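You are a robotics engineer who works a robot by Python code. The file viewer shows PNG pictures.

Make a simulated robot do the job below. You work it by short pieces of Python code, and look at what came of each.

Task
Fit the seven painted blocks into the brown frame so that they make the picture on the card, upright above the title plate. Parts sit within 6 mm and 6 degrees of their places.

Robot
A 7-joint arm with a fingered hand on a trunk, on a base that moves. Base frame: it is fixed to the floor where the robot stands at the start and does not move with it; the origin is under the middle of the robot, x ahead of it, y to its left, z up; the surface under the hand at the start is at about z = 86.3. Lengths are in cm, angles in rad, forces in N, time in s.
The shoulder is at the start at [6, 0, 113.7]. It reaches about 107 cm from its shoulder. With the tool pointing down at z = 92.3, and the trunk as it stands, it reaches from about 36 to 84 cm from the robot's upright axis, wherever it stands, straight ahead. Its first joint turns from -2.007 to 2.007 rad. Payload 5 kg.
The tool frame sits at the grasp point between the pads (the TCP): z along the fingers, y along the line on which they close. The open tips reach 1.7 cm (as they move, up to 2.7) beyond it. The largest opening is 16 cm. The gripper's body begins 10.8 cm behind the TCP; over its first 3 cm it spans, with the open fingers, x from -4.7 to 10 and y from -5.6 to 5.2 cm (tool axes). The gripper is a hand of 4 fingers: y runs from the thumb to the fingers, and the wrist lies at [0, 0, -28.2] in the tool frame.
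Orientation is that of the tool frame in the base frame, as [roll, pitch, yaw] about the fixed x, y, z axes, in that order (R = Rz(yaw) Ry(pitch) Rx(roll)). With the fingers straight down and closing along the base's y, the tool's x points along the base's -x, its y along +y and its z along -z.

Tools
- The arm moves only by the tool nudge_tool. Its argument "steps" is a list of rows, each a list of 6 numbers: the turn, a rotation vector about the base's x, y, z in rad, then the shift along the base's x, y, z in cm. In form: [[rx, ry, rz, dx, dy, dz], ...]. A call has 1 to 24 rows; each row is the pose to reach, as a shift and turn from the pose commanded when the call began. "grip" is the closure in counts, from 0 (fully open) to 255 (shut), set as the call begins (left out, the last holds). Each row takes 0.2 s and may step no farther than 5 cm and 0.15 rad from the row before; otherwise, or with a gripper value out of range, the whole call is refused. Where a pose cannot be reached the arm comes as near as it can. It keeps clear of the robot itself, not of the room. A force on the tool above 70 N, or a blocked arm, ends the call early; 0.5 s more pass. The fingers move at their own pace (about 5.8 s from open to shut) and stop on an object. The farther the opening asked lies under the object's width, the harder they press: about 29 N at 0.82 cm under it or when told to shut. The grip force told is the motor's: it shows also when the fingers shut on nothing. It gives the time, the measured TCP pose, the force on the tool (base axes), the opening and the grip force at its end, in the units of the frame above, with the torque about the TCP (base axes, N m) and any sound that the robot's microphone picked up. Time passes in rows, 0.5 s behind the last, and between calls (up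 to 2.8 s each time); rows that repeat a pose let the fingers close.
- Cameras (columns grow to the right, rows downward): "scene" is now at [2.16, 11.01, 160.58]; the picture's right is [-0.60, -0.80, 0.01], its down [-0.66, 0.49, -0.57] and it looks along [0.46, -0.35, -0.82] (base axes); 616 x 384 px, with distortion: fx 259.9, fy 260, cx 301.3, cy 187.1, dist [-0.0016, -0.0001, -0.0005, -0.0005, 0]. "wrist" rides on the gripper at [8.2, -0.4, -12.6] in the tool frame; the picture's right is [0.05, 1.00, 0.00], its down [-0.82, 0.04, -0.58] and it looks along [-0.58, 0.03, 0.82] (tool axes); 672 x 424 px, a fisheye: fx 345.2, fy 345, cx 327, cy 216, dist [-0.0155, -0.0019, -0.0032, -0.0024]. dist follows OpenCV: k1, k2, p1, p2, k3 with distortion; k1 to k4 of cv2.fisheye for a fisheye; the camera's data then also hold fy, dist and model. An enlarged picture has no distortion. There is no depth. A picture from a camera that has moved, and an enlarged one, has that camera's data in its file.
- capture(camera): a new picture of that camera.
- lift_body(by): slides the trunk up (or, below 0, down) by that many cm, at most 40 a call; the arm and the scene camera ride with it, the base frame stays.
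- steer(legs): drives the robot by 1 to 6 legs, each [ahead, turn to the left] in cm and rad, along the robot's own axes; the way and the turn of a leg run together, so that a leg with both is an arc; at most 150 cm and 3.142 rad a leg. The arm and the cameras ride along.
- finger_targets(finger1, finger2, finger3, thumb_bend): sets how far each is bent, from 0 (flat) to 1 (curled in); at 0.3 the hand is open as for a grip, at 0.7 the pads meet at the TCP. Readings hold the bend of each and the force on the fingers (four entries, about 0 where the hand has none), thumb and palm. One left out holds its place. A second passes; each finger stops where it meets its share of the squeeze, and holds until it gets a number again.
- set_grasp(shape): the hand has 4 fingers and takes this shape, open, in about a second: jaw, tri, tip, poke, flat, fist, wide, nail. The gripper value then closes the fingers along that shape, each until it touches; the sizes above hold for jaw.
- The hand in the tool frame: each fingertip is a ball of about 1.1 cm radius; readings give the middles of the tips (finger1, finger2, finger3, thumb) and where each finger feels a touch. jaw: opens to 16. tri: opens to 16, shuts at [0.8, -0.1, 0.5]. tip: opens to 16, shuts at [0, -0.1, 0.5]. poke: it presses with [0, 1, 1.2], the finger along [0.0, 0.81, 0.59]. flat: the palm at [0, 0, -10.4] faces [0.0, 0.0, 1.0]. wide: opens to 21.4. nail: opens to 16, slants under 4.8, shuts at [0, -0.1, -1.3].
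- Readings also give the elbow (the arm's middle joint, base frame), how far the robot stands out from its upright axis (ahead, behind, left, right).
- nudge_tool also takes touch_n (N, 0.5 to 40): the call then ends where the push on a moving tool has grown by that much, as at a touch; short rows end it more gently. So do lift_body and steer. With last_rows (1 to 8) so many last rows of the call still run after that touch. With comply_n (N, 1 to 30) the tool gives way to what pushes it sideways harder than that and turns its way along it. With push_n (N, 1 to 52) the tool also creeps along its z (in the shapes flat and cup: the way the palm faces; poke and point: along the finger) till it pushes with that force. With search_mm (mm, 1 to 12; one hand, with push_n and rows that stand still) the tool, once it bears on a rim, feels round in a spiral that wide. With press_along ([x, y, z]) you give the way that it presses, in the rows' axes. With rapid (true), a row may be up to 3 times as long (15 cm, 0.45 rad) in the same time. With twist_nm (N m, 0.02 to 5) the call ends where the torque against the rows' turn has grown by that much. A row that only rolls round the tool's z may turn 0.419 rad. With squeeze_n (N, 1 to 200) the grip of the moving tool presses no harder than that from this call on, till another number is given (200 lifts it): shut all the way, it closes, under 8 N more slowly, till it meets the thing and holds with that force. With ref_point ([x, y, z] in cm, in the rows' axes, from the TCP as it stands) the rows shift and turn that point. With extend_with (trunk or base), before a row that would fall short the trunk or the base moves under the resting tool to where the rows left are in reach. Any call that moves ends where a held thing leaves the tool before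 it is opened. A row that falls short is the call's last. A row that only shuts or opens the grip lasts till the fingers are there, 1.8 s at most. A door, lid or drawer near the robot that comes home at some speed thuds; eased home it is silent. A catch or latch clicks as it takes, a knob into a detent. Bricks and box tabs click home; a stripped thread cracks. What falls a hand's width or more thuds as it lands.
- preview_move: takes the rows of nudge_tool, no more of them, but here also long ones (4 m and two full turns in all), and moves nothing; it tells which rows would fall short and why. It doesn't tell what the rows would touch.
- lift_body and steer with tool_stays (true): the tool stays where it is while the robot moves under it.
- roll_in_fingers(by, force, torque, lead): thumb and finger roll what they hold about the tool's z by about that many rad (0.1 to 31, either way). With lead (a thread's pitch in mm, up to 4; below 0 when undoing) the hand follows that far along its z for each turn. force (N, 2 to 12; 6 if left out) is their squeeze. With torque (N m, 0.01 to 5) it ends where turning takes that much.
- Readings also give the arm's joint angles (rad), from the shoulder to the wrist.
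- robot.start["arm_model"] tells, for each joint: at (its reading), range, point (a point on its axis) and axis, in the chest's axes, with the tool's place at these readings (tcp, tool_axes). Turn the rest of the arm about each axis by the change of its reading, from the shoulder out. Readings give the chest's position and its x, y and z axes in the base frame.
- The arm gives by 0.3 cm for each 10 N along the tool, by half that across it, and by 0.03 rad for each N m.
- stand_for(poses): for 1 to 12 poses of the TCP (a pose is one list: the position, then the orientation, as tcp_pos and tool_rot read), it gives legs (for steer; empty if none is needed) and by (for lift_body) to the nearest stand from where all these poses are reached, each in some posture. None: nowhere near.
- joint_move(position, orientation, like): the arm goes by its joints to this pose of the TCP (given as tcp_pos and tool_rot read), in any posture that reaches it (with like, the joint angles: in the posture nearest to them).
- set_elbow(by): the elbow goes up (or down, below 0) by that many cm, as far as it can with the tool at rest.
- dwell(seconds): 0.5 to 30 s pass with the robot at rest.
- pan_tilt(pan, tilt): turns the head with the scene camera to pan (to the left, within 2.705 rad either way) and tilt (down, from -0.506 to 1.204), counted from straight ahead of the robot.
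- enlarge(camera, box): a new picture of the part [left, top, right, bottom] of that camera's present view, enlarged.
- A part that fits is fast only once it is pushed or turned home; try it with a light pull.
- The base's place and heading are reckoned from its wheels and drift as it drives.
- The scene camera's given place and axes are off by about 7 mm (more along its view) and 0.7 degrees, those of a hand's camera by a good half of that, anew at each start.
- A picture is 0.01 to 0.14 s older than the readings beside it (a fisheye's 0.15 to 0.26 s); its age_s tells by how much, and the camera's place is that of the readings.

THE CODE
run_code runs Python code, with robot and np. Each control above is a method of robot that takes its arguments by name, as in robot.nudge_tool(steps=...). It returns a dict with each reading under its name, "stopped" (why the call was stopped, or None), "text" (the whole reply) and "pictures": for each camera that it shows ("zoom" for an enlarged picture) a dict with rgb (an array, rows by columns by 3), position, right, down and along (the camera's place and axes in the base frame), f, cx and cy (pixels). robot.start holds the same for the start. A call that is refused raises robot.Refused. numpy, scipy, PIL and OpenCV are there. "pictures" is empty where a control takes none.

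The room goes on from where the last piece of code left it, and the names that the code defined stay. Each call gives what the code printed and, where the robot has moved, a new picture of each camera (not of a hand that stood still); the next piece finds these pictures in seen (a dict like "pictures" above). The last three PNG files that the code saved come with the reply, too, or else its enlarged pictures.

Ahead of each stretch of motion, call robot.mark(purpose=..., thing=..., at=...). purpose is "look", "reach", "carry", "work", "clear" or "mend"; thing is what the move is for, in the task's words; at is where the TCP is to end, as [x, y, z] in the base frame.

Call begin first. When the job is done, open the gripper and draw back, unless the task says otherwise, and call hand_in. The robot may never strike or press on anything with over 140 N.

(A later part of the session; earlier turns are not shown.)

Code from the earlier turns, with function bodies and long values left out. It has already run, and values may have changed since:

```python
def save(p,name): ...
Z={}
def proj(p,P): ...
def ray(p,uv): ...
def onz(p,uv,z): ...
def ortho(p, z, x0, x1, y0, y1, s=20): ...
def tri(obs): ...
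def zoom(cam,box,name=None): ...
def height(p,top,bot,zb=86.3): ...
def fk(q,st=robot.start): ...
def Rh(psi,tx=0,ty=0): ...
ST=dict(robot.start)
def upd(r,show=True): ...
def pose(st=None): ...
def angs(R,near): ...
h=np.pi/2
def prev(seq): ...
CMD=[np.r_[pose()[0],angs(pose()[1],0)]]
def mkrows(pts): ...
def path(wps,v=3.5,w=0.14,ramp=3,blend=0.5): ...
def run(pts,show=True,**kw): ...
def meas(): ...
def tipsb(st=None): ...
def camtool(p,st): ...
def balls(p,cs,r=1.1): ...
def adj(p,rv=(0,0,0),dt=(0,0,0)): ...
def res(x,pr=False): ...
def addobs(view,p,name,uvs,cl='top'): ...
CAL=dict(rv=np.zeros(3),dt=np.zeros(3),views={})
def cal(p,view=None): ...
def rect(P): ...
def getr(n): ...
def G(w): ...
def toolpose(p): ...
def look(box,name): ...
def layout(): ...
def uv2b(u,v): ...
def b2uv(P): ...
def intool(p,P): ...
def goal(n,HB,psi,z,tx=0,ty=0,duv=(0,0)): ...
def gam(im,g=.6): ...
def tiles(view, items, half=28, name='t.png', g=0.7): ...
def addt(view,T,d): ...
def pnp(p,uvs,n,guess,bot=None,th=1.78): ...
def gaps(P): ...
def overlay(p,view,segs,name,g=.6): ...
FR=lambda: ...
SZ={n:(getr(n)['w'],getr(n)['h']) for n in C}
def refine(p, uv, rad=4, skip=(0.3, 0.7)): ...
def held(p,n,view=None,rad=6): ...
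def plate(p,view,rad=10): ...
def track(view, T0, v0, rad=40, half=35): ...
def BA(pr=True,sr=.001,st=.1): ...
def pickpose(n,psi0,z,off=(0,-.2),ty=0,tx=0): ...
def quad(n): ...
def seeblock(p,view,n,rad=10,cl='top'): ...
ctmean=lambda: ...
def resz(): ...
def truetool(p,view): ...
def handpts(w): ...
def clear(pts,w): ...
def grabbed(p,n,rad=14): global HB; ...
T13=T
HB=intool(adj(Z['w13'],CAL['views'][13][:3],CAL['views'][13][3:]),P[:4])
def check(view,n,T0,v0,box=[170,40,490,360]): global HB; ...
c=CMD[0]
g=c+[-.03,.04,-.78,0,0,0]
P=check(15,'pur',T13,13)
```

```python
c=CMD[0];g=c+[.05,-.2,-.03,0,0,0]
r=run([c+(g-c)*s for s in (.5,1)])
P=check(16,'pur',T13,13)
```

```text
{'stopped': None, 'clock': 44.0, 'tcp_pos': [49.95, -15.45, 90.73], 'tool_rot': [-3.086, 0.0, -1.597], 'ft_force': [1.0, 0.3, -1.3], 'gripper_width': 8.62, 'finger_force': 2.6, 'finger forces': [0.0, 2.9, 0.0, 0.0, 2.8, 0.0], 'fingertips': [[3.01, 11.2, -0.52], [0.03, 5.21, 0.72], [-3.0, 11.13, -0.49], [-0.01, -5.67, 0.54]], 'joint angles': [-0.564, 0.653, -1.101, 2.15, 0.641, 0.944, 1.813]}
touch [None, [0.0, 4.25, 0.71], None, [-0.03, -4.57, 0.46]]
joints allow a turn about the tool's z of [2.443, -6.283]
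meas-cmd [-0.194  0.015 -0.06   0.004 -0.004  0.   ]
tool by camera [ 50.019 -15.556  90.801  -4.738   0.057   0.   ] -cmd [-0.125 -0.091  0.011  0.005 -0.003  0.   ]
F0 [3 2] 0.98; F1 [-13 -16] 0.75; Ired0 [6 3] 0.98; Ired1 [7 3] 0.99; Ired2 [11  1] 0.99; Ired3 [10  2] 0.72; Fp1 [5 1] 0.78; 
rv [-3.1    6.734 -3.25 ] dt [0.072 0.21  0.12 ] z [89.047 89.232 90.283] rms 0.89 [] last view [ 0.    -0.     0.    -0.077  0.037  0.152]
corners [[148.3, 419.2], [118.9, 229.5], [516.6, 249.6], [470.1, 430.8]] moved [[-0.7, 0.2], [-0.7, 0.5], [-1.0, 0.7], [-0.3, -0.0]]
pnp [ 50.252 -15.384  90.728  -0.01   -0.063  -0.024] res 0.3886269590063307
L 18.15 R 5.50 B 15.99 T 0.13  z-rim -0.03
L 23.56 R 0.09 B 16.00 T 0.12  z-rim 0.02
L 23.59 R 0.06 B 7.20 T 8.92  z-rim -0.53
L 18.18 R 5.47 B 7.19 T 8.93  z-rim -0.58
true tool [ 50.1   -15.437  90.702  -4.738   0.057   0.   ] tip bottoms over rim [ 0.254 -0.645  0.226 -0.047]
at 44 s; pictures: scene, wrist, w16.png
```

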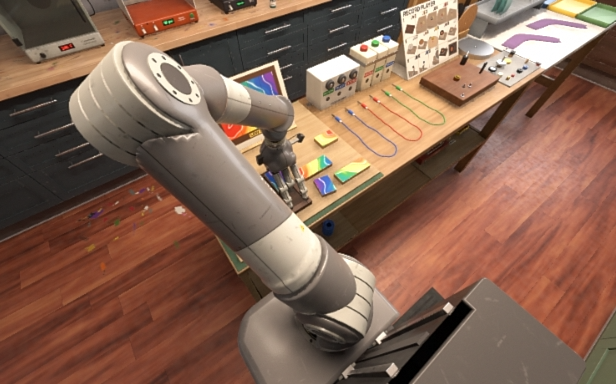

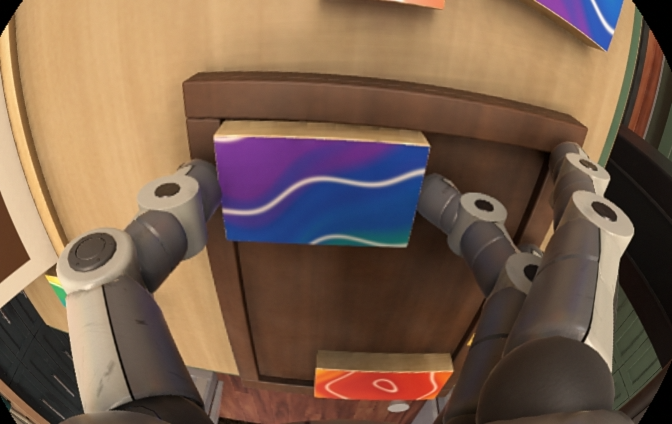

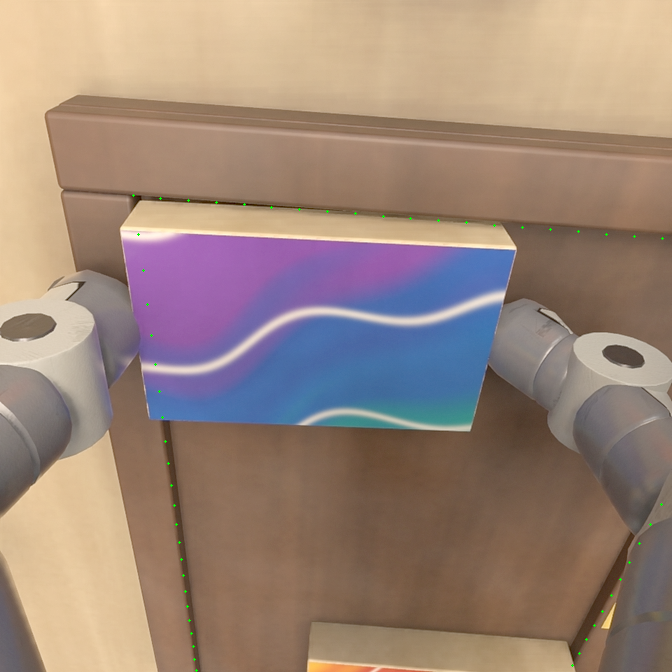

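```python
def release(view,n,thing,w,T0,v0,P,box=[170,40,490,360]):
    robot.mark(purpose='clear',thing=thing,at=list(map(float,CMD[0][:3]+[0,0,4])))
    r=run([CMD[0]],grip=G(w))
    p=look(box,f'w{view}');track(view,T0,v0);BA(False)
    Q=P[4:].copy();Q[:,2]=CAL['z']['in'];uv=refine(p,proj(cal(p,view),Q),6)
    P2=pnp(cal(p,view),uv,n,np.r_[Q.mean(0),0,0,0]);gaps(P2[:4]);addobs(view,p,'I'+n,uv,'in');BA();overlay(p,view,[FR(),quad('I'+n)],f'w{view}.png')
release(17,'pur','purple and blue painted block',9.8,T13,13,P)
g=pickpose('grn',-3*h,89.15,tx=-.02);print(g,clear([g,g+[0,0,3,0,0,0],g+[0,0,6,0,0,0]],11.7))
```

```text
{'stopped': None, 'clock': 45.5, 'tcp_pos': [49.94, -15.47, 90.75], 'tool_rot': [-3.086, 0.0, -1.597], 'ft_force': [-0.1, 0.4, -0.1], 'gripper_width': 9.83, 'finger_force': 0.1, 'finger forces': [0.0, 0.1, 0.1, 0.1, 0.1, 0.0], 'fingertips': [[3.03, 12.34, -1.47], [0.02, 5.94, 0.68], [-2.93, 12.27, -1.32], [0.01, -6.15, 0.52]], 'joint angles': [-0.564, 0.651, -1.101, 2.15, 0.641, 0.944, 1.813]}
mean force [0.09, 0.02, -0.1]
joints allow a turn about the tool's z of [2.443, -6.283]
meas-cmd [-0.204 -0.005 -0.04   0.004 -0.004  0.   ]
tool by camera [ 50.011 -15.576  90.821  -4.738   0.057   0.   ] -cmd [-0.133 -0.111  0.031  0.004 -0.003  0.   ]
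F0 [1 3] 0.98; F1 [-14 -13] 0.8; Ired0 [4 4] 0.98; Ired1 [4 3] 0.99; Ired2 [8 2] 1.0; Ired3 [7 3] 0.72; Fp1 [10  1] 1.0; 
pnp [ 50.276 -15.413  90.346  -0.007  -0.002  -0.024] res 0.5491878021994125
L 18.15 R 5.50 B 15.91 T 0.21  z-rim 1.10
L 23.56 R 0.09 B 15.93 T 0.20  z-rim 1.13
L 23.59 R 0.06 B 7.11 T 9.01  z-rim 1.12
L 18.17 R 5.48 B 7.09 T 9.03  z-rim 1.08
rv [-3.059  6.91  -3.69 ] dt [0.059 0.219 0.126] z [89.054 89.239 90.288] rms 0.88 [] last view [ 0.    -0.    -0.    -0.05   0.027  0.16 ]
[69.393 -2.976 89.15  -4.702 -0.02   0.   ] [1.9 2.1 1.7]
at 46 s; pictures: scene, wrist, w17.png
```

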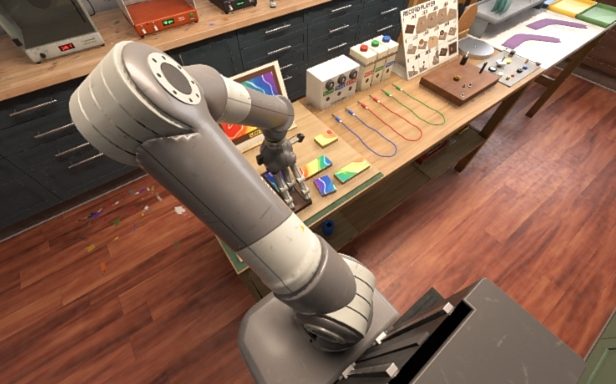

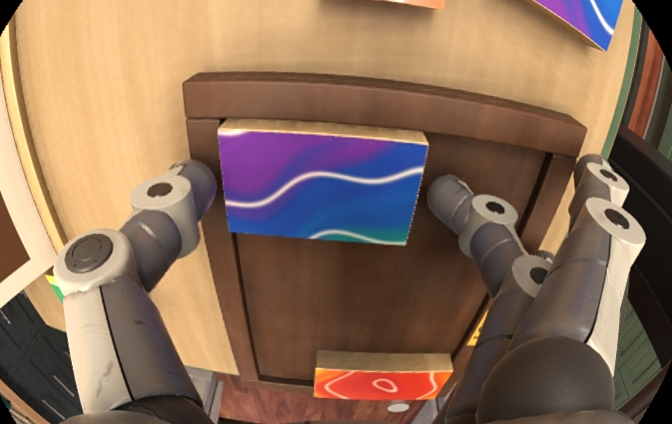

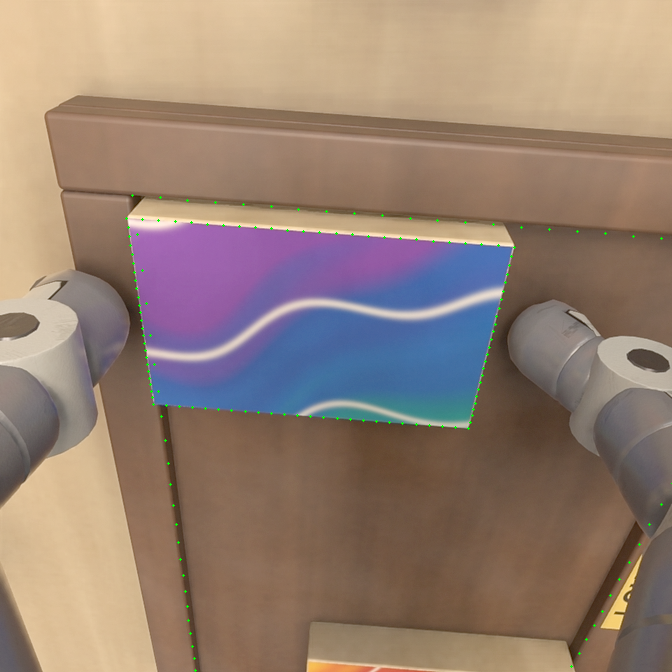

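```python
g=pickpose('grn',-3*h,91.8,tx=-.02);c=CMD[0]
robot.mark(purpose='reach',thing='narrow green painted block',at=[g[0],g[1],89.2])
pts=path([[c[0],c[1],95,c[3],c[4]],[61,-3.5,95,g[3]],[g[0],g[1],94,g[3],g[4]],g],v=3);print(len(pts),clear(pts,11.8))
assert clear(pts,11.8).min()>1.5
r=run(pts,grip=G(11.9))
def aim(view,n,psi0,tx=0,off=(0,-.2),dz=.12,box=[170,10,490,330]):
    p=look(box,f'w{view}');seeblock(p,view,n,12);BA();resz();t=truetool(p,view);e=t-CMD[0];print(getr(n),'err',e,'reading err',meas()-CMD[0])
    overlay(p,view,[quad(n)],f'w{view}.png',1)
    want=pickpose(n,psi0,CAL['z']['top']+dz,off=off,tx=tx);print('in tool',(quad(n).mean(0)-t[:3])@Rh(*t[3:]),'want',want)
    return want,e
want,e=aim(18,'grn',-3*h,tx=-.02)
```

```text
13 [12.5 13.2 13.  11.4  9.7  8.   6.2  4.1  2.   1.5  1.7  2.1  2.3]
Traceback (most recent call last):
  File "code42", line 5, in <module>
    assert clear(pts,11.8).min()>1.5
           ^^^^^^^^^^^^^^^^^^^^^^^^^
AssertionError
at 46 s; pictures: none, as the robot has not moved
```

```python
pts=path([[c[0],c[1],95,c[3],c[4]],[59,-2,95,g[3]],[g[0],g[1],93.5,g[3],g[4]],g],v=3);print(len(pts),clear(pts,11.8))
assert clear(pts,11.8).min()>1.5
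r=run(pts,grip=G(11.9))
def aim(view,n,psi0,tx=0,off=(0,-.2),dz=.12,box=[170,10,490,330]):
    p=look(box,f'w{view}');seeblock(p,view,n,12);BA();resz();t=truetool(p,view);e=t-CMD[0];print(getr(n),'err',e,'reading err',meas()-CMD[0])
    overlay(p,view,[quad(n)],f'w{view}.png',1)
    want=pickpose(n,psi0,CAL['z']['top']+dz,off=off,tx=tx);print('in tool',(quad(n).mean(0)-t[:3])@Rh(*t[3:]),'want',want)
    return want,e
want,e=aim(18,'grn',-3*h,tx=-.02)
```

```text
13 [12.5 13.2 13.1 11.8 10.4  8.9  7.1  5.   3.   2.1  1.8  2.1  2.3]
{'stopped': None, 'clock': 48.5, 'tcp_pos': [69.03, -2.98, 91.85], 'tool_rot': [3.116, -0.001, -1.564], 'ft_force': [-1.0, 0.5, 0.2], 'gripper_width': 11.85, 'finger_force': 0.1, 'finger forces': [0.1, 0.0, 0.0, 0.0, 0.1, 0.0], 'fingertips': [[3.03, 12.34, -1.47], [0.05, 7.0, 0.7], [-3.03, 12.48, -1.44], [0.09, -7.15, 0.53]], 'joint angles': [-0.569, 0.97, -1.0, 1.489, 0.457, 1.386, 2.161]}
joints allow a turn about the tool's z of [1.745, -6.109]
meas-cmd [-0.363 -0.004  0.05  -0.003 -0.006  0.001]
tool by camera [69.112 -2.975 91.725 -4.708 -0.025  0.001] -cmd [-0.281  0.001 -0.075 -0.006 -0.005  0.001]
grn [[498.3, 300.5], [468.1, 427.4], [136.7, 417.5], [114.0, 283.1]] moved [[1.8, 0.1], [1.2, -1.7], [4.3, -1.9], [4.8, -1.8]]
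rv [-3.001  7.018 -3.946] dt [0.052 0.227 0.118] z [89.058 89.244 90.293] rms 0.88 [] last view [-0.    -0.    -0.    -0.062  0.046 -0.082]
{'c': array([69.568, -2.974, 89.058]), 'yaw': -3.1325, 'w': 4.327, 'h': 10.634} err [-0.216 -0.004  0.018 -0.005 -0.005  0.001] reading err [-0.363 -0.004  0.05  -0.003 -0.006  0.001]
in tool [-0.006 -0.458  2.749] want [69.378 -2.976 89.178 -4.703 -0.02   0.   ]
at 49 s; pictures: scene, wrist, w18.png
```

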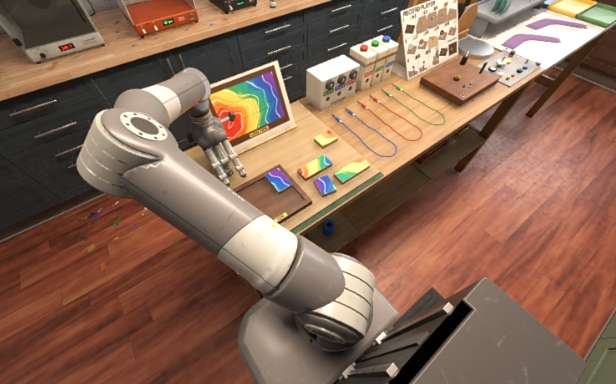

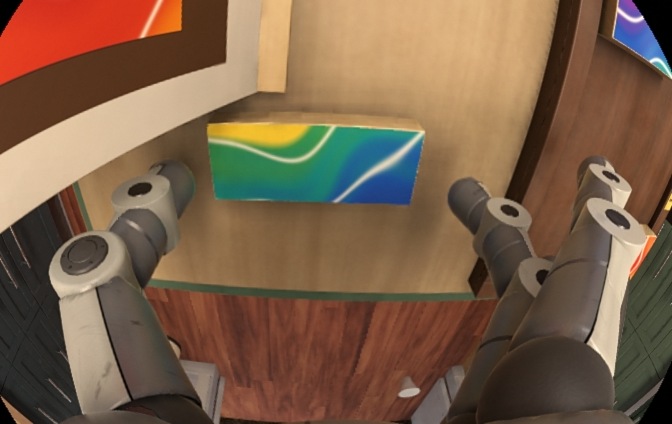

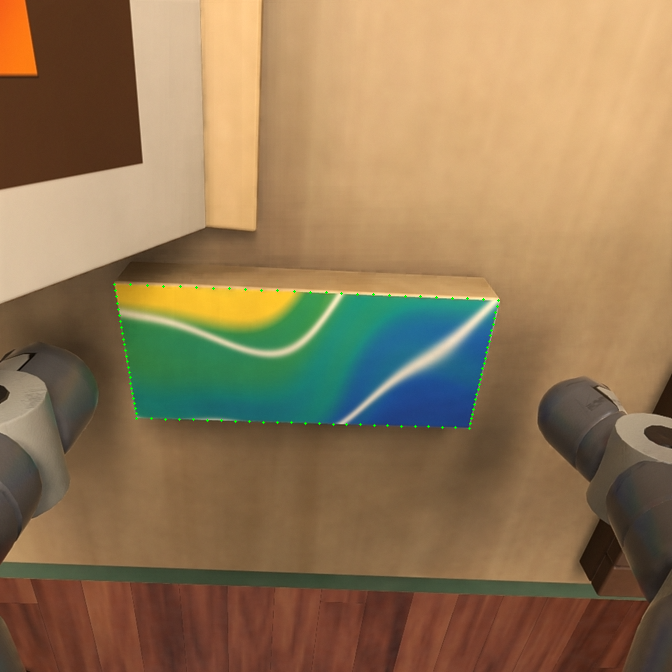

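```python
def down_and_pinch(view,n,want,e,wd,sq=2.8):
    g=want-e*[.7,.7,0,1,1,1]+[0,0,.04,0,0,0]
    r=run(path([g],v=1.1),touch_n=4)
    if r['stopped'] or max(r['finger forces'])>1.5: look([170,40,490,360],f'w{view}');return
    r=run([CMD[0]]*2,grip=G(wd-.45),squeeze_n=sq)
    p=look([170,40,490,360],f'w{view}');grabbed(p,n)
down_and_pinch(19,'grn',want,e,SZ['grn'][1])
```

```text
{'stopped': None, 'clock': 50.1, 'tcp_pos': [69.33, -3.02, 89.13], 'tool_rot': [3.123, 0.003, -1.558], 'ft_force': [-0.5, 0.7, 0.3], 'gripper_width': 11.85, 'finger_force': 0.1, 'finger forces': [0.0, 0.1, 0.1, 0.0, 0.0, 0.0], 'fingertips': [[3.03, 12.34, -1.47], [0.05, 7.0, 0.7], [-3.03, 12.48, -1.44], [0.09, -7.15, 0.53]], 'joint angles': [-0.555, 1.002, -0.976, 1.496, 0.51, 1.333, 2.152]}
joints allow a turn about the tool's z of [1.745, -6.109]
meas-cmd [-0.199 -0.047 -0.088 -0.002 -0.003 -0.002]
{'stopped': None, 'clock': 51.8, 'tcp_pos': [69.34, -3.02, 89.16], 'tool_rot': [3.125, 0.003, -1.558], 'ft_force': [-0.4, 0.4, -0.6], 'gripper_width': 10.33, 'finger_force': 3.0, 'finger forces': [0.0, 2.6, 0.0, 0.0, 2.6, 0.0], 'fingertips': [[2.98, 11.35, -0.64], [-0.05, 6.13, 0.69], [-3.04, 11.52, -0.71], [-0.05, -6.58, 0.37]], 'joint angles': [-0.555, 1.002, -0.976, 1.497, 0.51, 1.332, 2.152]}
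mean force [-0.01, 0.18, 0.12]
touch [None, [-0.02, 5.28, 0.56], None, [0.03, -5.35, 0.43]]
joints allow a turn about the tool's z of [1.745, -6.109]
meas-cmd [-0.189 -0.047 -0.058 -0.002 -0.001 -0.002]
tool by camera [69.266 -3.063 89.17  -4.699 -0.016 -0.003] -cmd [-0.263 -0.09  -0.048 -0.001 -0.001 -0.002]
pnp [69.353 -2.866 89.136  0.008 -0.002 -3.135] res 0.30050143897301496
HB [[ 1.931  5.241  0.082]
 [-2.396  5.211  0.13 ]
 [-2.323 -5.422 -0.015]
 [ 2.004 -5.392 -0.063]] [-0.196 -0.091  0.033]
at 52 s; pictures: scene, wrist, w19.png
```

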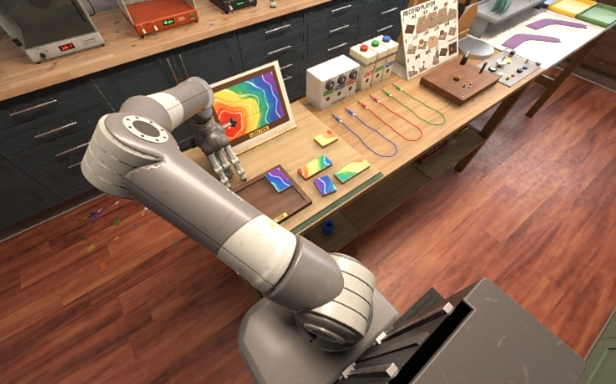

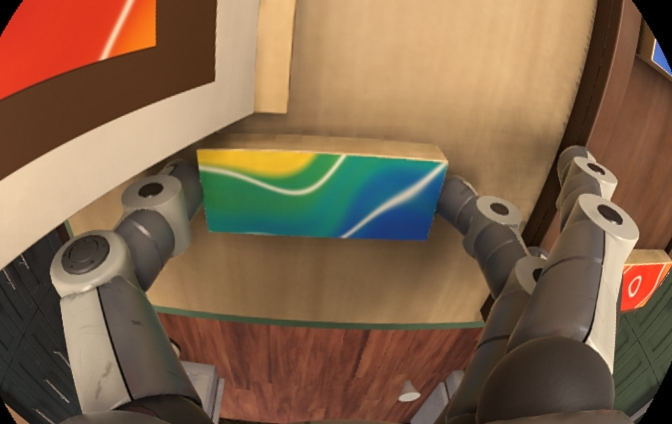

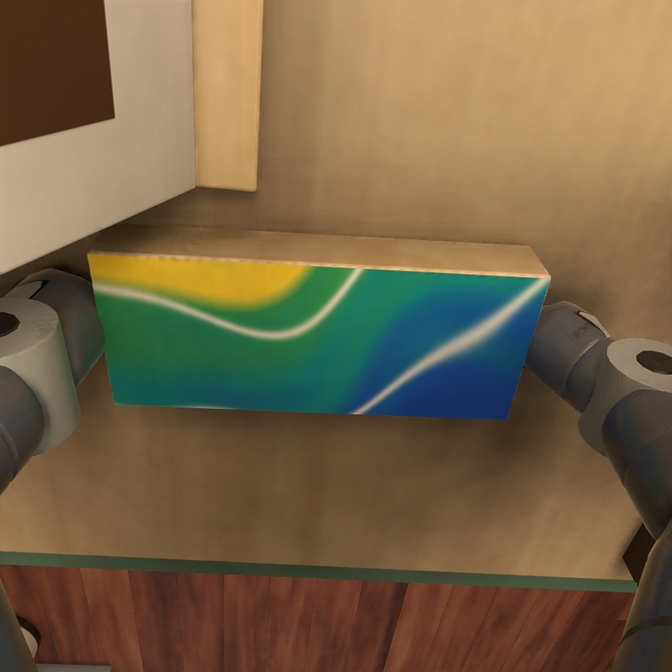

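```python
g=goal('grn',HB,-h,91.15,tx=-.06,duv=(-.45,-.25));c=CMD[0];print(g)
robot.mark(purpose='carry',thing='narrow green painted block',at=[g[0]+.3,g[1]-.5,90.65])
pts=path([[c[0],c[1]+.3,94,*c[3:]],[63,-1.5,95,c[3]+.1],[59,-1.5,95,c[3]+.5]],v=2.3);print(len(pts),clear(pts,10.6))
assert clear(pts,10.6).min()>1.5
r=run(pts)
def holding(r): return min(r['finger forces'][1],r['finger forces'][4])>0.7 and not r['stopped']
if holding(r):
    pts=path([[g[0],g[1],95,g[3],g[4]],g],v=1.8,w=.145,ramp=2,blend=.3);print(len(pts),clear(pts,10.6),pts[-6:])
    r=run(pts)
    PT=CAL['pts'];T=tiles(20,{k:PT[k] for k in ['F0','F1','F2','Ired0','Ired1','Ired2','Ipur0','Ipur1','Ipur2','Ipur3','Fp0','Fp1','Fp2','Fp3','rain0','rain3','lil1','lil2']})
```

```text
[49.334 -9.695 91.15  -1.591 -0.06   0.   ]
10 [ 2.1  2.3  2.1  2.7  3.5  5.3  7.5  9.2 10.2 10.6]
{'stopped': None, 'clock': 54.0, 'tcp_pos': [58.95, -1.39, 94.99], 'tool_rot': [3.141, 0.002, -1.059], 'ft_force': [0.0, -0.5, 0.4], 'gripper_width': 10.31, 'finger_force': 2.8, 'finger forces': [0.0, 2.5, 0.1, 0.0, 2.6, 0.0], 'fingertips': [[2.97, 11.17, -0.44], [-0.05, 6.13, 0.69], [-2.94, 11.1, -0.34], [-0.05, -6.58, 0.37]], 'joint angles': [-0.737, 0.656, -0.991, 1.88, 0.363, 1.134, 1.761]}
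touch [None, [-0.04, 5.18, 0.57], None, [0.04, -5.53, 0.5]]
joints allow a turn about the tool's z of [2.618, -5.76]
meas-cmd [-0.05   0.11  -0.01  -0.003 -0.001 -0.002]
22 [10.5 10.4 10.5 10.8 11.5 12.5 13.4 13.9 13.9 13.1 12.1 11.3 10.7 10.3
 10.1 10.2 10.5 10.9 11.6 11.5 10.8 10.6] [[50.702 -8.534 95.    -1.96  -0.052  0.   ]
 [50.19  -8.969 94.933 -1.822 -0.055  0.   ]
 [49.678 -9.403 94.583 -1.684 -0.058  0.   ]
 [49.334 -9.695 93.208 -1.591 -0.06   0.   ]
 [49.334 -9.695 91.75  -1.591 -0.06   0.   ]
 [49.334 -9.695 91.15  -1.591 -0.06   0.   ]]
{'stopped': None, 'clock': 58.8, 'tcp_pos': [49.04, -9.7, 91.11], 'tool_rot': [3.086, 0.001, 1.546], 'ft_force': [0.5, 0.3, -0.2], 'gripper_width': 10.31, 'finger_force': 2.3, 'finger forces': [0.0, 2.5, 0.0, 0.0, 2.5, 0.0], 'fingertips': [[2.97, 11.17, -0.44], [-0.05, 6.13, 0.69], [-2.94, 11.1, -0.34], [-0.05, -6.58, 0.37]], 'joint angles': [-0.101, 0.323, -0.37, 2.224, 0.075, 0.653, -0.593]}
touch [None, [0.05, 5.16, 0.62], None, [-0.05, -5.54, 0.39]]
joints allow a turn about the tool's z of [5.411, -3.316]
meas-cmd [-0.294 -0.005 -0.04  -0.005  0.004 -0.001]
['F1', 'F2', 'Ipur0', 'Ipur1', 'Ipur2', 'Ipur3', 'Fp0', 'Fp1', 'Fp2', 'Fp3', 'rain0', 'rain3', 'lil1', 'lil2']
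at 59 s; pictures: scene, wrist, t.png
```

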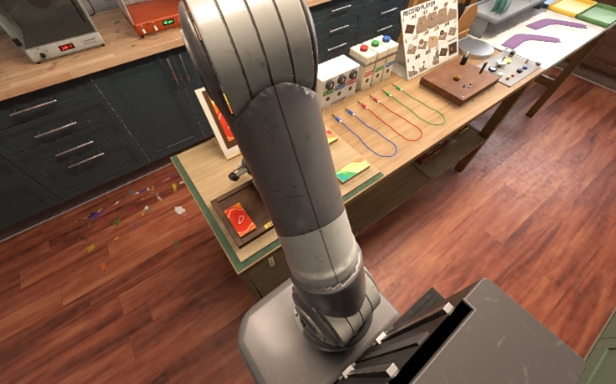

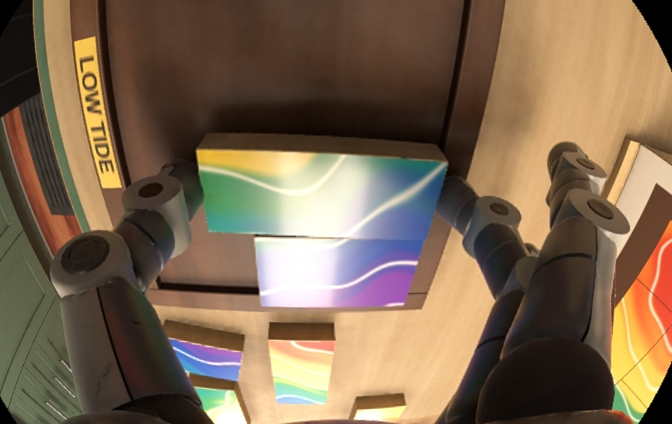

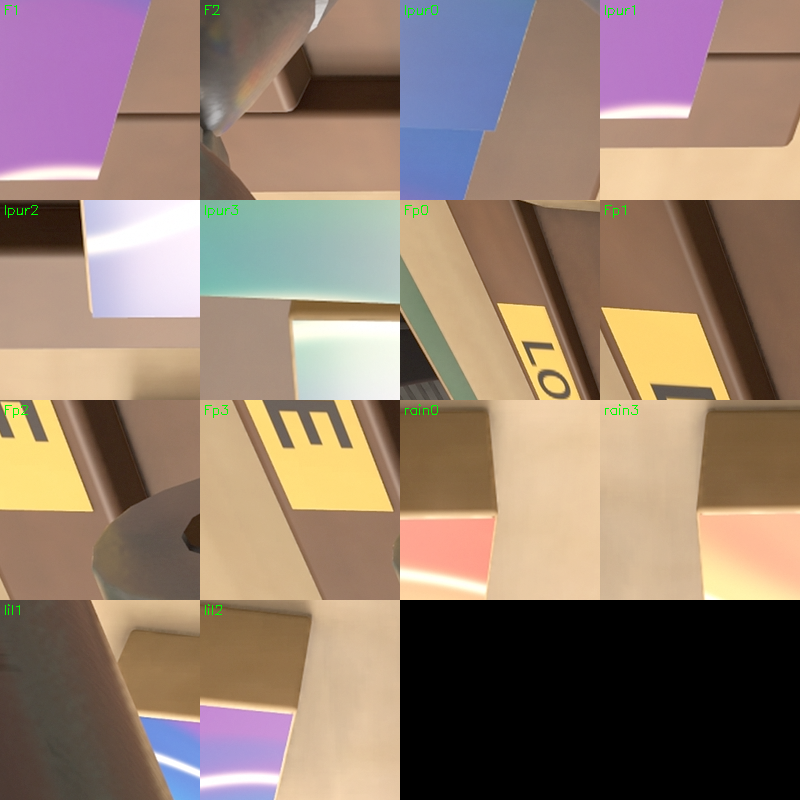

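```python
addt(20,T,{'F2':(292,112),'Ipur1':(689,118),'Ipur2':(91,317),'Ipur3':(291,319),'Fp0':(497,303),'Fp1':(697,314),'Fp2':(94,511),'Fp3':(292,509),'rain0':(497,515),'rain3':(697,514),'lil2':(295,711)});T20=T
def check0(view,n,box=[170,40,490,360],rad=8):
    global HB
    p=look(box,f'w{view}');BA();P=held(p,n,view,rad);gaps(P[4:]);e=CAL['views'][view]
    HB=intool(adj(p,e[:3],e[3:]),P[:4]);t=truetool(p,view)
    tb=np.array(ST['fingertips'])@Rh(*t[3:]).T+t[:3];print('true tool',t,'tip bottoms over rim',tb[:,2]-[1.1,1.1,1.1,1.3]-CAL['z']['rim'])
    overlay(p,view,[FR(),P[:4]],f'w{view}.png');return P
P=check0(20,'grn');print('pur');gaps(quad('Ipur'));print(SZ)
```

```text
tool by camera [49.144 -9.756 91.174 -1.595 -0.055 -0.002] -cmd [-0.189 -0.061  0.024 -0.004  0.005 -0.002]
rv [-3.045  6.618 -3.784] dt [0.065 0.216 0.12 ] z [89.062 89.251 90.294] rms 0.92 [] last view [ 0.001  0.    -0.     0.05  -0.143  0.035]
corners [[550.4, 278.8], [505.5, 419.4], [114.5, 404.1], [85.4, 252.9]] moved [[0.0, -0.0], [-0.5, -0.8], [0.4, -0.5], [-0.8, -1.5]]
pnp [49.099 -9.825 91.015  0.015 -0.041 -0.032] res 0.7276145147705932
L 13.14 R 10.50 B 15.58 T 0.54  z-rim 0.24
L 17.47 R 6.18 B 15.57 T 0.55  z-rim 0.17
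L 17.42 R 6.22 B 4.94 T 11.18  z-rim -0.26
L 13.09 R 10.55 B 4.96 T 11.16  z-rim -0.20
true tool [49.198 -9.647 91.059 -1.594 -0.055 -0.001] tip bottoms over rim [ 1.754  0.354  1.656 -0.221]
pur
L 18.12 R 5.52 B 15.92 T 0.20  z-rim 1.04
L 23.55 R 0.09 B 15.90 T 0.22  z-rim 1.04
L 23.56 R 0.09 B 7.06 T 9.06  z-rim 1.04
L 18.15 R 5.49 B 7.06 T 9.06  z-rim 1.04
{'red': (5.335, 10.83), 'yel': (7.909, 5.629), 'rain': (12.37, 5.037), 'pale': (13.401, 4.849), 'lil': (5.441, 6.847), 'grn': (4.327, 10.634), 'pur': (5.411, 8.81)}
at 59 s; pictures: w20.png
```

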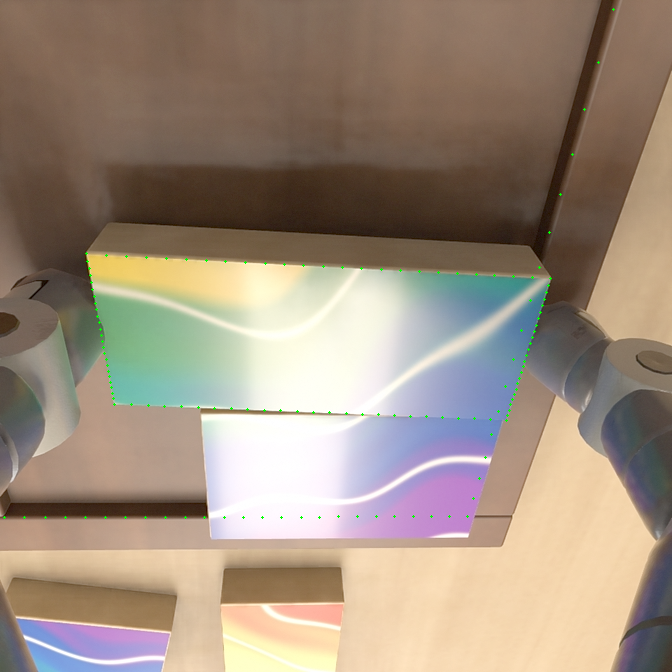

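```python
def slide(du,dv,dz,dyaw=0,dtx=0,dty=0,**kw):
    d=uv2b(du,dv)-uv2b(0,0);c=CMD[0];D=np.r_[d,dz,dyaw,dtx,dty];L=np.linalg.norm(D[:3])
    S=[(.2,.5),(.55,.95),(.87,1),(1,1)] if L>.35 else [(.6,.6),(1,1)]
    return run([c+D*[a,a,b,b,b,b] for a,b in S],**kw)
r=slide(.55,.45,-.36,.006,touch_n=3)
P=check(21,'grn',T20,20);gaps(quad('Ipur'))
```

```text
{'stopped': None, 'clock': 59.9, 'tcp_pos': [49.58, -10.19, 90.73], 'tool_rot': [3.08, 0.005, 1.555], 'ft_force': [0.3, -0.1, -1.3], 'gripper_width': 10.31, 'finger_force': 3.0, 'finger forces': [0.0, 2.5, 0.1, 0.0, 2.7, 0.0], 'fingertips': [[2.97, 11.17, -0.44], [-0.05, 6.13, 0.69], [-2.94, 11.1, -0.34], [-0.05, -6.58, 0.37]], 'joint angles': [-0.084, 0.339, -0.363, 2.213, 0.086, 0.641, -0.614]}
touch [None, [-0.01, 5.18, 0.67], None, [0.02, -5.48, 0.35]]
joints allow a turn about the tool's z of [5.411, -3.316]
meas-cmd [-0.188  0.067 -0.06  -0.002 -0.002 -0.005]
tool by camera [ 49.668 -10.151  90.715  -1.585  -0.06   -0.006] -cmd [-0.1    0.106 -0.075 -0.001  0.    -0.006]
F2 [40  4] 0.82; Ipur1 [10  2] 1.0; Ipur2 [7 3] 0.97; Ipur3 [10  4] 0.61; Fp0 [1 0] 0.99; Fp1 [ 1 -1] 1.0; Fp2 [4 3] 0.96; Fp3 [3 3] 1.0; rain0 [8 3] 1.0; rain3 [7 4] 1.0; lil2 [6 4] 0.99; 
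rv [-3.14   6.751 -3.885] dt [0.057 0.229 0.109] z [89.088 89.277 90.319] rms 0.91 [] last view [-0.    -0.     0.001 -0.077 -0.024  0.056]
corners [[550.6, 278.7], [505.3, 419.5], [114.7, 404.5], [85.5, 253.1]] moved [[0.0, 0.8], [-0.4, 0.5], [0.5, 1.5], [-0.7, 0.2]]
pnp [ 49.492 -10.356  90.624   0.008  -0.044  -0.024] res 0.8313904155717751
L 13.63 R 10.01 B 15.97 T 0.15  z-rim -0.18
L 17.95 R 5.69 B 15.99 T 0.13  z-rim -0.21
L 17.99 R 5.65 B 5.36 T 10.75  z-rim -0.69
L 13.66 R 9.98 B 5.35 T 10.77  z-rim -0.65
true tool [ 49.59  -10.167  90.65   -1.587  -0.06   -0.006] tip bottoms over rim [ 1.361 -0.05   1.293 -0.689]
L 18.11 R 5.53 B 15.91 T 0.21  z-rim 1.04
L 23.54 R 0.10 B 15.88 T 0.23  z-rim 1.04
L 23.54 R 0.10 B 7.05 T 9.06  z-rim 1.04
L 18.15 R 5.49 B 7.05 T 9.07  z-rim 1.04
at 60 s; pictures: scene, wrist, w21.png
```

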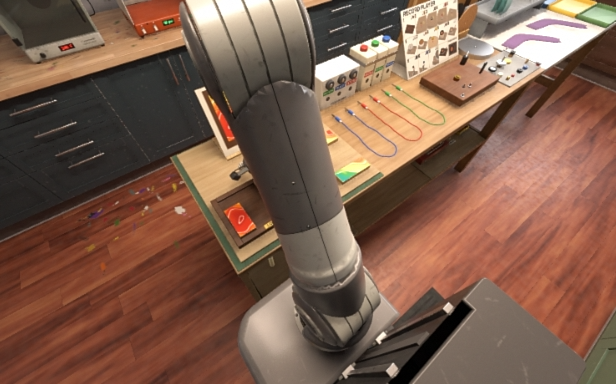

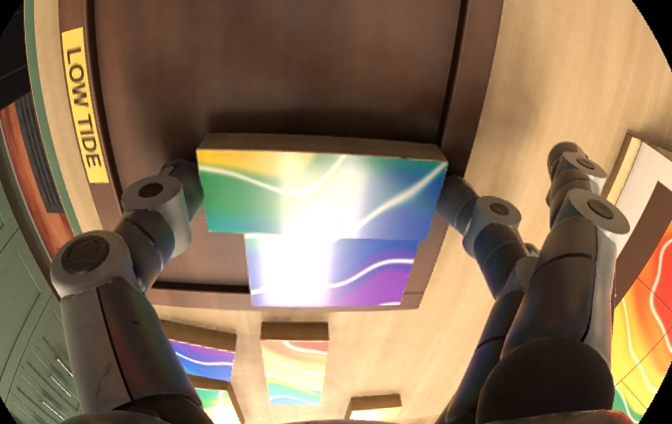

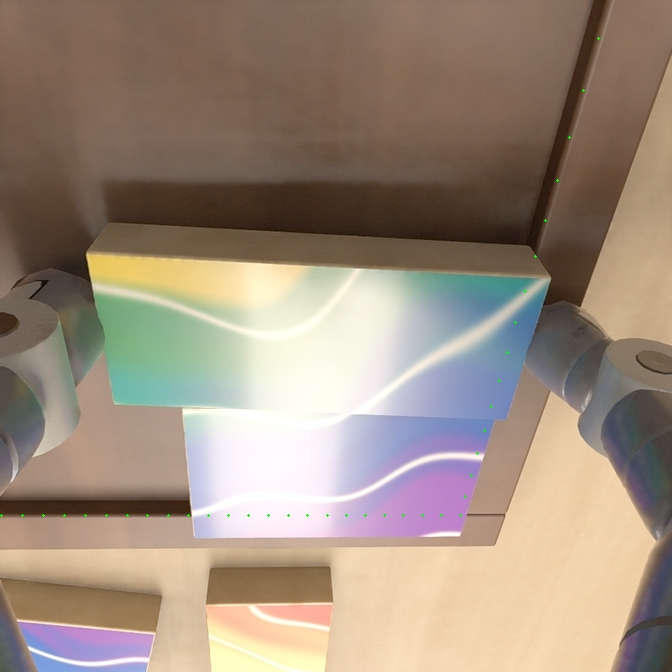

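```python
r=slide(.10,.07,0)
d=uv2b(.1,.03)-uv2b(0,0);P[:,:2]+=d
release(22,'grn','narrow green painted block',11.5,T20,20,P);gaps(quad('Ipur'))
```

```text
{'stopped': None, 'clock': 61.0, 'tcp_pos': [49.63, -10.3, 90.7], 'tool_rot': [3.083, 0.005, 1.555], 'ft_force': [-1.8, 0.0, 0.4], 'gripper_width': 10.22, 'finger_force': 2.7, 'finger forces': [0.0, 1.7, 0.0, 0.0, 3.8, 0.1], 'fingertips': [[2.97, 11.17, -0.44], [-0.05, 6.13, 0.69], [-2.94, 11.1, -0.34], [-0.05, -6.58, 0.37]], 'joint angles': [-0.084, 0.342, -0.361, 2.208, 0.086, 0.642, -0.614]}
touch [None, [0.03, 5.15, 0.59], None, [0.03, -5.61, 0.42]]
joints allow a turn about the tool's z of [5.411, -3.316]
meas-cmd [-0.206  0.059 -0.09  -0.002  0.001 -0.005]
{'stopped': None, 'clock': 62.5, 'tcp_pos': [49.68, -10.32, 90.73], 'tool_rot': [3.083, 0.006, 1.556], 'ft_force': [-0.6, -0.7, 0.3], 'gripper_width': 11.47, 'finger_force': 0.0, 'finger forces': [0.1, 0.0, 0.1, 0.0, 0.1, 0.0], 'fingertips': [[3.05, 12.36, -1.38], [0.03, 6.76, 0.59], [-2.96, 12.59, -1.49], [0.03, -6.96, 0.41]], 'joint angles': [-0.084, 0.342, -0.361, 2.208, 0.087, 0.641, -0.614]}
mean force [-0.46, 0.4, -0.09]
joints allow a turn about the tool's z of [5.411, -3.316]
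meas-cmd [-0.156  0.039 -0.06  -0.001  0.001 -0.006]
tool by camera [ 49.908 -10.345  90.824  -1.585  -0.063  -0.006] -cmd [ 0.073  0.014  0.034 -0.001 -0.003 -0.006]
F2 [36 11] 0.83; Ipur1 [11 15] 0.99; Ipur2 [ 7 15] 0.92; Ipur3 [ 7 28] 0.77; Fp0 [-1  3] 0.99; Fp1 [-1  2] 1.0; Fp2 [ 1 10] 0.96; Fp3 [ 1 10] 0.99; rain0 [ 8 13] 0.99; rain3 [ 6 12] 1.0; lil2 [ 5 11] 0.99; 
pnp [ 49.612 -10.475  90.31    0.007  -0.001  -0.025] res 0.351638118211028
L 13.76 R 9.88 B 16.02 T 0.10  z-rim 1.02
L 18.08 R 5.56 B 16.03 T 0.09  z-rim 0.99
L 18.11 R 5.53 B 5.39 T 10.72  z-rim 0.99
L 13.78 R 9.86 B 5.38 T 10.73  z-rim 1.01
rv [-3.223  6.902 -3.96 ] dt [0.048 0.237 0.097] z [89.116 89.306 90.347] rms 0.89 [] last view [-0.    -0.001  0.    -0.08  -0.132  0.099]
L 18.11 R 5.52 B 15.90 T 0.21  z-rim 1.04
L 23.54 R 0.10 B 15.88 T 0.23  z-rim 1.04
L 23.54 R 0.10 B 7.05 T 9.06  z-rim 1.04
L 18.14 R 5.49 B 7.05 T 9.07  z-rim 1.04
at 63 s; pictures: scene, wrist, w22.png
```

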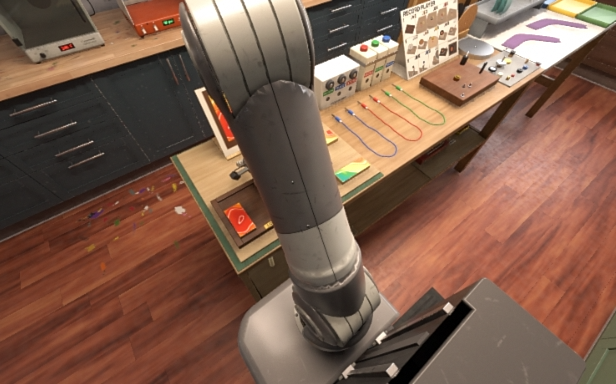

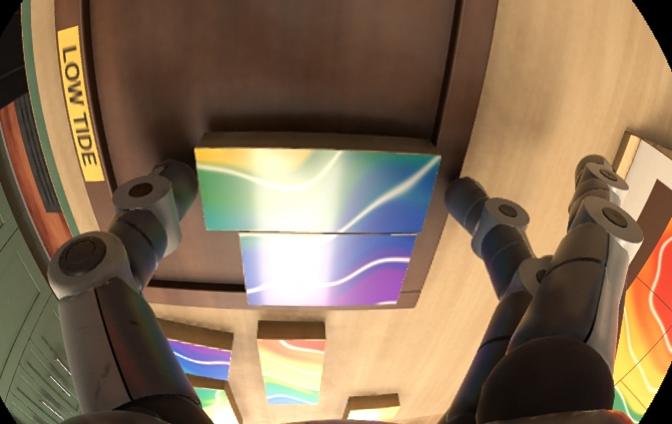

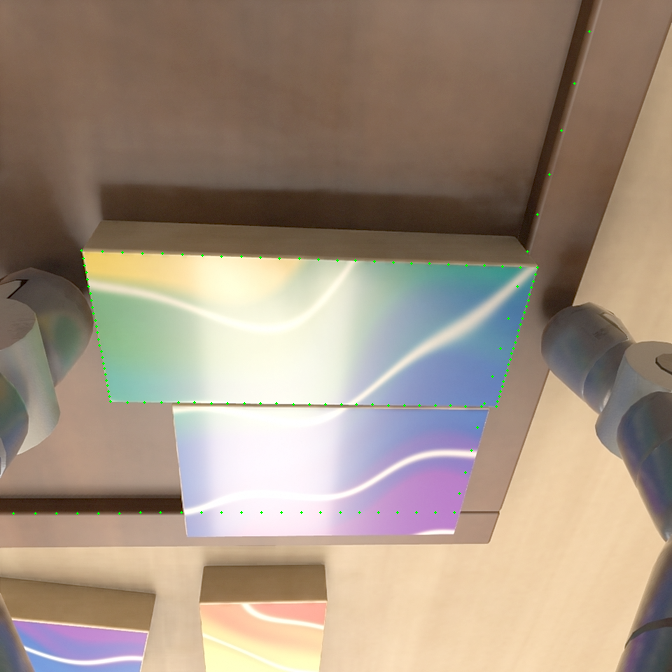

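```python
c=CMD[0]
r=run(path([[c[0],c[1],95.5,c[3],c[4]],[c[0]-1.5,c[1]-4,96.5,c[3]-.35]],v=2.5),show=False)
g=pickpose('pale',-3*h,91.8,off=(.45,-.15),tx=-.02);print(g)
robot.mark(purpose='reach',thing='long yellow and green painted block',at=[g[0],g[1],89.25])
upd(robot.set_grasp(shape='jaw'))
pts=path([[g[0],g[1],95.5,g[3],g[4]],g],v=2.5,w=.147,ramp=2,blend=.4);print(len(pts),clear(pts,16).min())
r=run(pts,grip=G(6.1))
want,e=aim(23,'pale',-3*h,tx=-.02,off=(.45,-.15),box=[150,0,500,350])
```

```text
[ 38.548 -39.159  91.8    -4.739  -0.02    0.   ]
{'stopped': None, 'clock': 65.2, 'tcp_pos': [48.33, -14.27, 96.61], 'tool_rot': [3.14, 0.001, 1.202], 'ft_force': [-0.6, 0.1, -0.7], 'gripper_width': 15.82, 'finger_force': 0.1, 'finger forces': [0.0, 0.0, 0.0, 0.1, 0.0, 0.0], 'fingertips': [[2.98, 9.2, 0.56], [-0.02, 8.8, 0.75], [-2.96, 9.09, 0.57], [-0.04, -9.08, 0.56]], 'joint angles': [-0.15, 0.269, -0.538, 2.133, -0.038, 0.902, -0.384]}
22 12.8
{'stopped': None, 'clock': 70.0, 'tcp_pos': [38.45, -39.07, 91.78], 'tool_rot': [3.117, 0.006, -1.596], 'ft_force': [-0.1, -0.5, -0.9], 'gripper_width': 6.15, 'finger_force': 0.0, 'finger forces': [0.1, 0.0, 0.0, 0.0, 0.1, 0.0], 'fingertips': [[2.94, 4.09, 0.69], [-0.06, 4.09, 0.65], [-3.05, 4.13, 0.58], [0.02, -4.42, 0.35]], 'joint angles': [0.058, 0.785, -1.091, 1.93, 0.522, 1.162, 1.295]}
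joints allow a turn about the tool's z of [2.793, -5.585]
meas-cmd [-0.098  0.089 -0.02   0.001 -0.005 -0.006]
tool by camera [ 38.518 -39.292  91.806  -4.736  -0.024  -0.007] -cmd [-0.03  -0.133  0.006  0.003 -0.004 -0.007]
pale [[438.0, 112.3], [380.9, 492.2], [264.5, 488.9], [248.9, 99.9]] moved [[2.6, -7.3], [1.0, -3.2], [1.4, -3.5], [2.1, -4.4]]
rv [-3.227  7.043 -4.259] dt [0.038 0.239 0.092] z [89.105 89.296 90.338] rms 0.89 [] last view [-0.    -0.     0.    -0.037  0.091  0.007]
{'c': array([ 38.671, -39.653,  89.105]), 'yaw': 3.116, 'w': 13.405, 'h': 4.844} err [ 0.007 -0.051  0.054  0.003 -0.004 -0.007] reading err [-0.098  0.089 -0.02   0.001 -0.005 -0.006]
in tool [ 0.458 -0.192  2.742] want [ 38.543 -39.2    89.225  -4.738  -0.02    0.   ]
at 70 s; pictures: scene, wrist, w23.png
```

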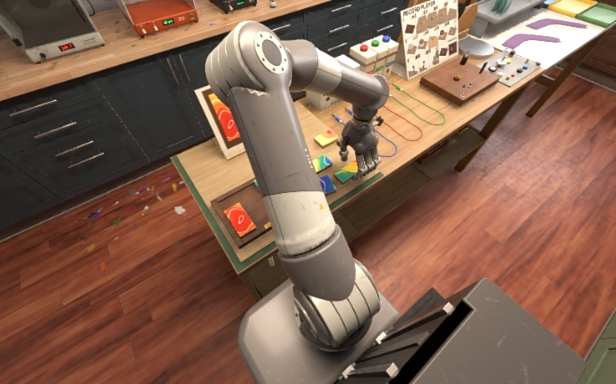

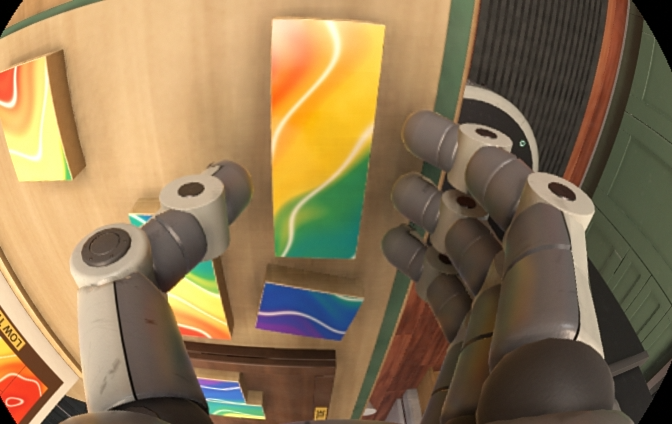

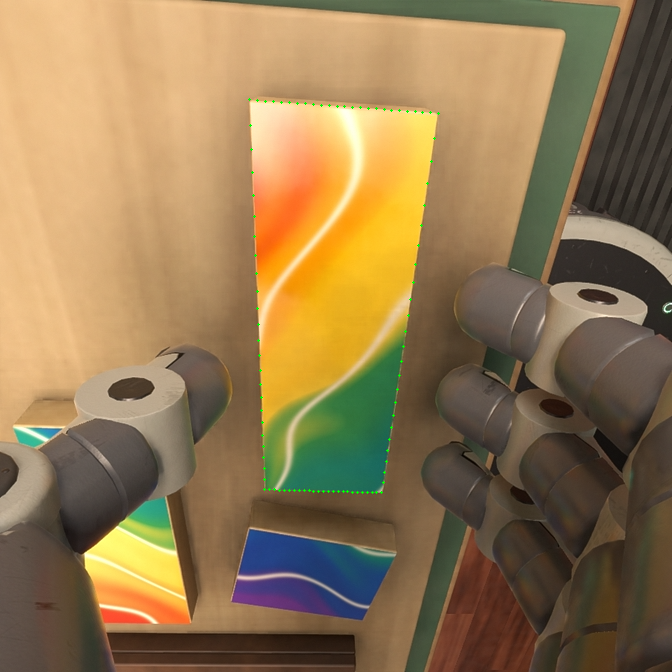

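```python
seeblock(Z['w23'],23,'lil',3)
BOXL=[140,0,510,370]
def down_and_pinch(view,n,want,e,wd,sq=2.8,box=BOXL):
    g=want-e*[.7,.7,0,1,1,1]+[0,0,.04,0,0,0]
    r=run(path([g],v=1.1),touch_n=4)
    if r['stopped'] or max(r['finger forces'])>1.5: look(box,f'w{view}');return
    r=run([CMD[0]]*2,grip=G(wd-.45),squeeze_n=sq)
    p=look(box,f'w{view}');grabbed(p,n)
down_and_pinch(24,'pale',want,e,SZ['pale'][1],sq=4)
```

```text
lil [[395.1, 554.6], [361.8, 619.7], [231.2, 601.5], [249.4, 528.1]] moved [[-0.5, 2.2], [0.5, -0.4], [1.9, -0.2], [1.7, 0.3]]
{'stopped': None, 'clock': 71.6, 'tcp_pos': [38.5, -39.16, 89.28], 'tool_rot': [3.125, -0.003, -1.6], 'ft_force': [0.5, 0.1, -0.5], 'gripper_width': 6.15, 'finger_force': 0.0, 'finger forces': [0.1, 0.0, 0.0, 0.1, 0.0, 0.1], 'fingertips': [[2.94, 4.09, 0.69], [-0.06, 4.09, 0.65], [-3.05, 4.13, 0.58], [0.02, -4.42, 0.35]], 'joint angles': [0.079, 0.817, -1.056, 1.946, 0.592, 1.108, 1.283]}
joints allow a turn about the tool's z of [2.793, -5.585]
meas-cmd [-0.038  0.004  0.015 -0.001 -0.001 -0.004]
{'stopped': None, 'clock': 72.8, 'tcp_pos': [38.5, -39.18, 89.28], 'tool_rot': [3.125, -0.003, -1.6], 'ft_force': [-0.8, 0.1, 0.1], 'gripper_width': 4.57, 'finger_force': 3.9, 'finger forces': [1.2, 1.3, 1.4, 0.0, 3.8, 0.0], 'fingertips': [[3.05, 3.26, 0.56], [0.08, 3.31, 0.61], [-3.06, 3.41, 0.63], [-0.03, -3.57, 0.46]], 'joint angles': [0.079, 0.817, -1.056, 1.946, 0.593, 1.108, 1.283]}
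mean force [-0.11, 0.04, -0.13]
touch [[2.94, 2.42, 0.61], [-0.01, 2.43, 0.63], [-3.03, 2.33, 0.58], [-0.01, -2.57, 0.42]]
joints allow a turn about the tool's z of [2.793, -5.585]
meas-cmd [-0.038 -0.016  0.015 -0.001 -0.001 -0.004]
tool by camera [ 38.49  -39.288  89.218  -4.743  -0.017   0.001] -cmd [-0.048 -0.124 -0.047 -0.002 -0.001 -0.006]
pnp [ 38.509 -39.654  89.07    0.002   0.007   3.121] res 0.24695251366000548
HB [[ 7.091  2.323  0.198]
 [-6.313  2.454  0.212]
 [-6.361 -2.388  0.099]
 [ 7.043 -2.52   0.085]] [ 0.365 -0.033  0.149]
at 73 s; pictures: scene, wrist, w24.png
```

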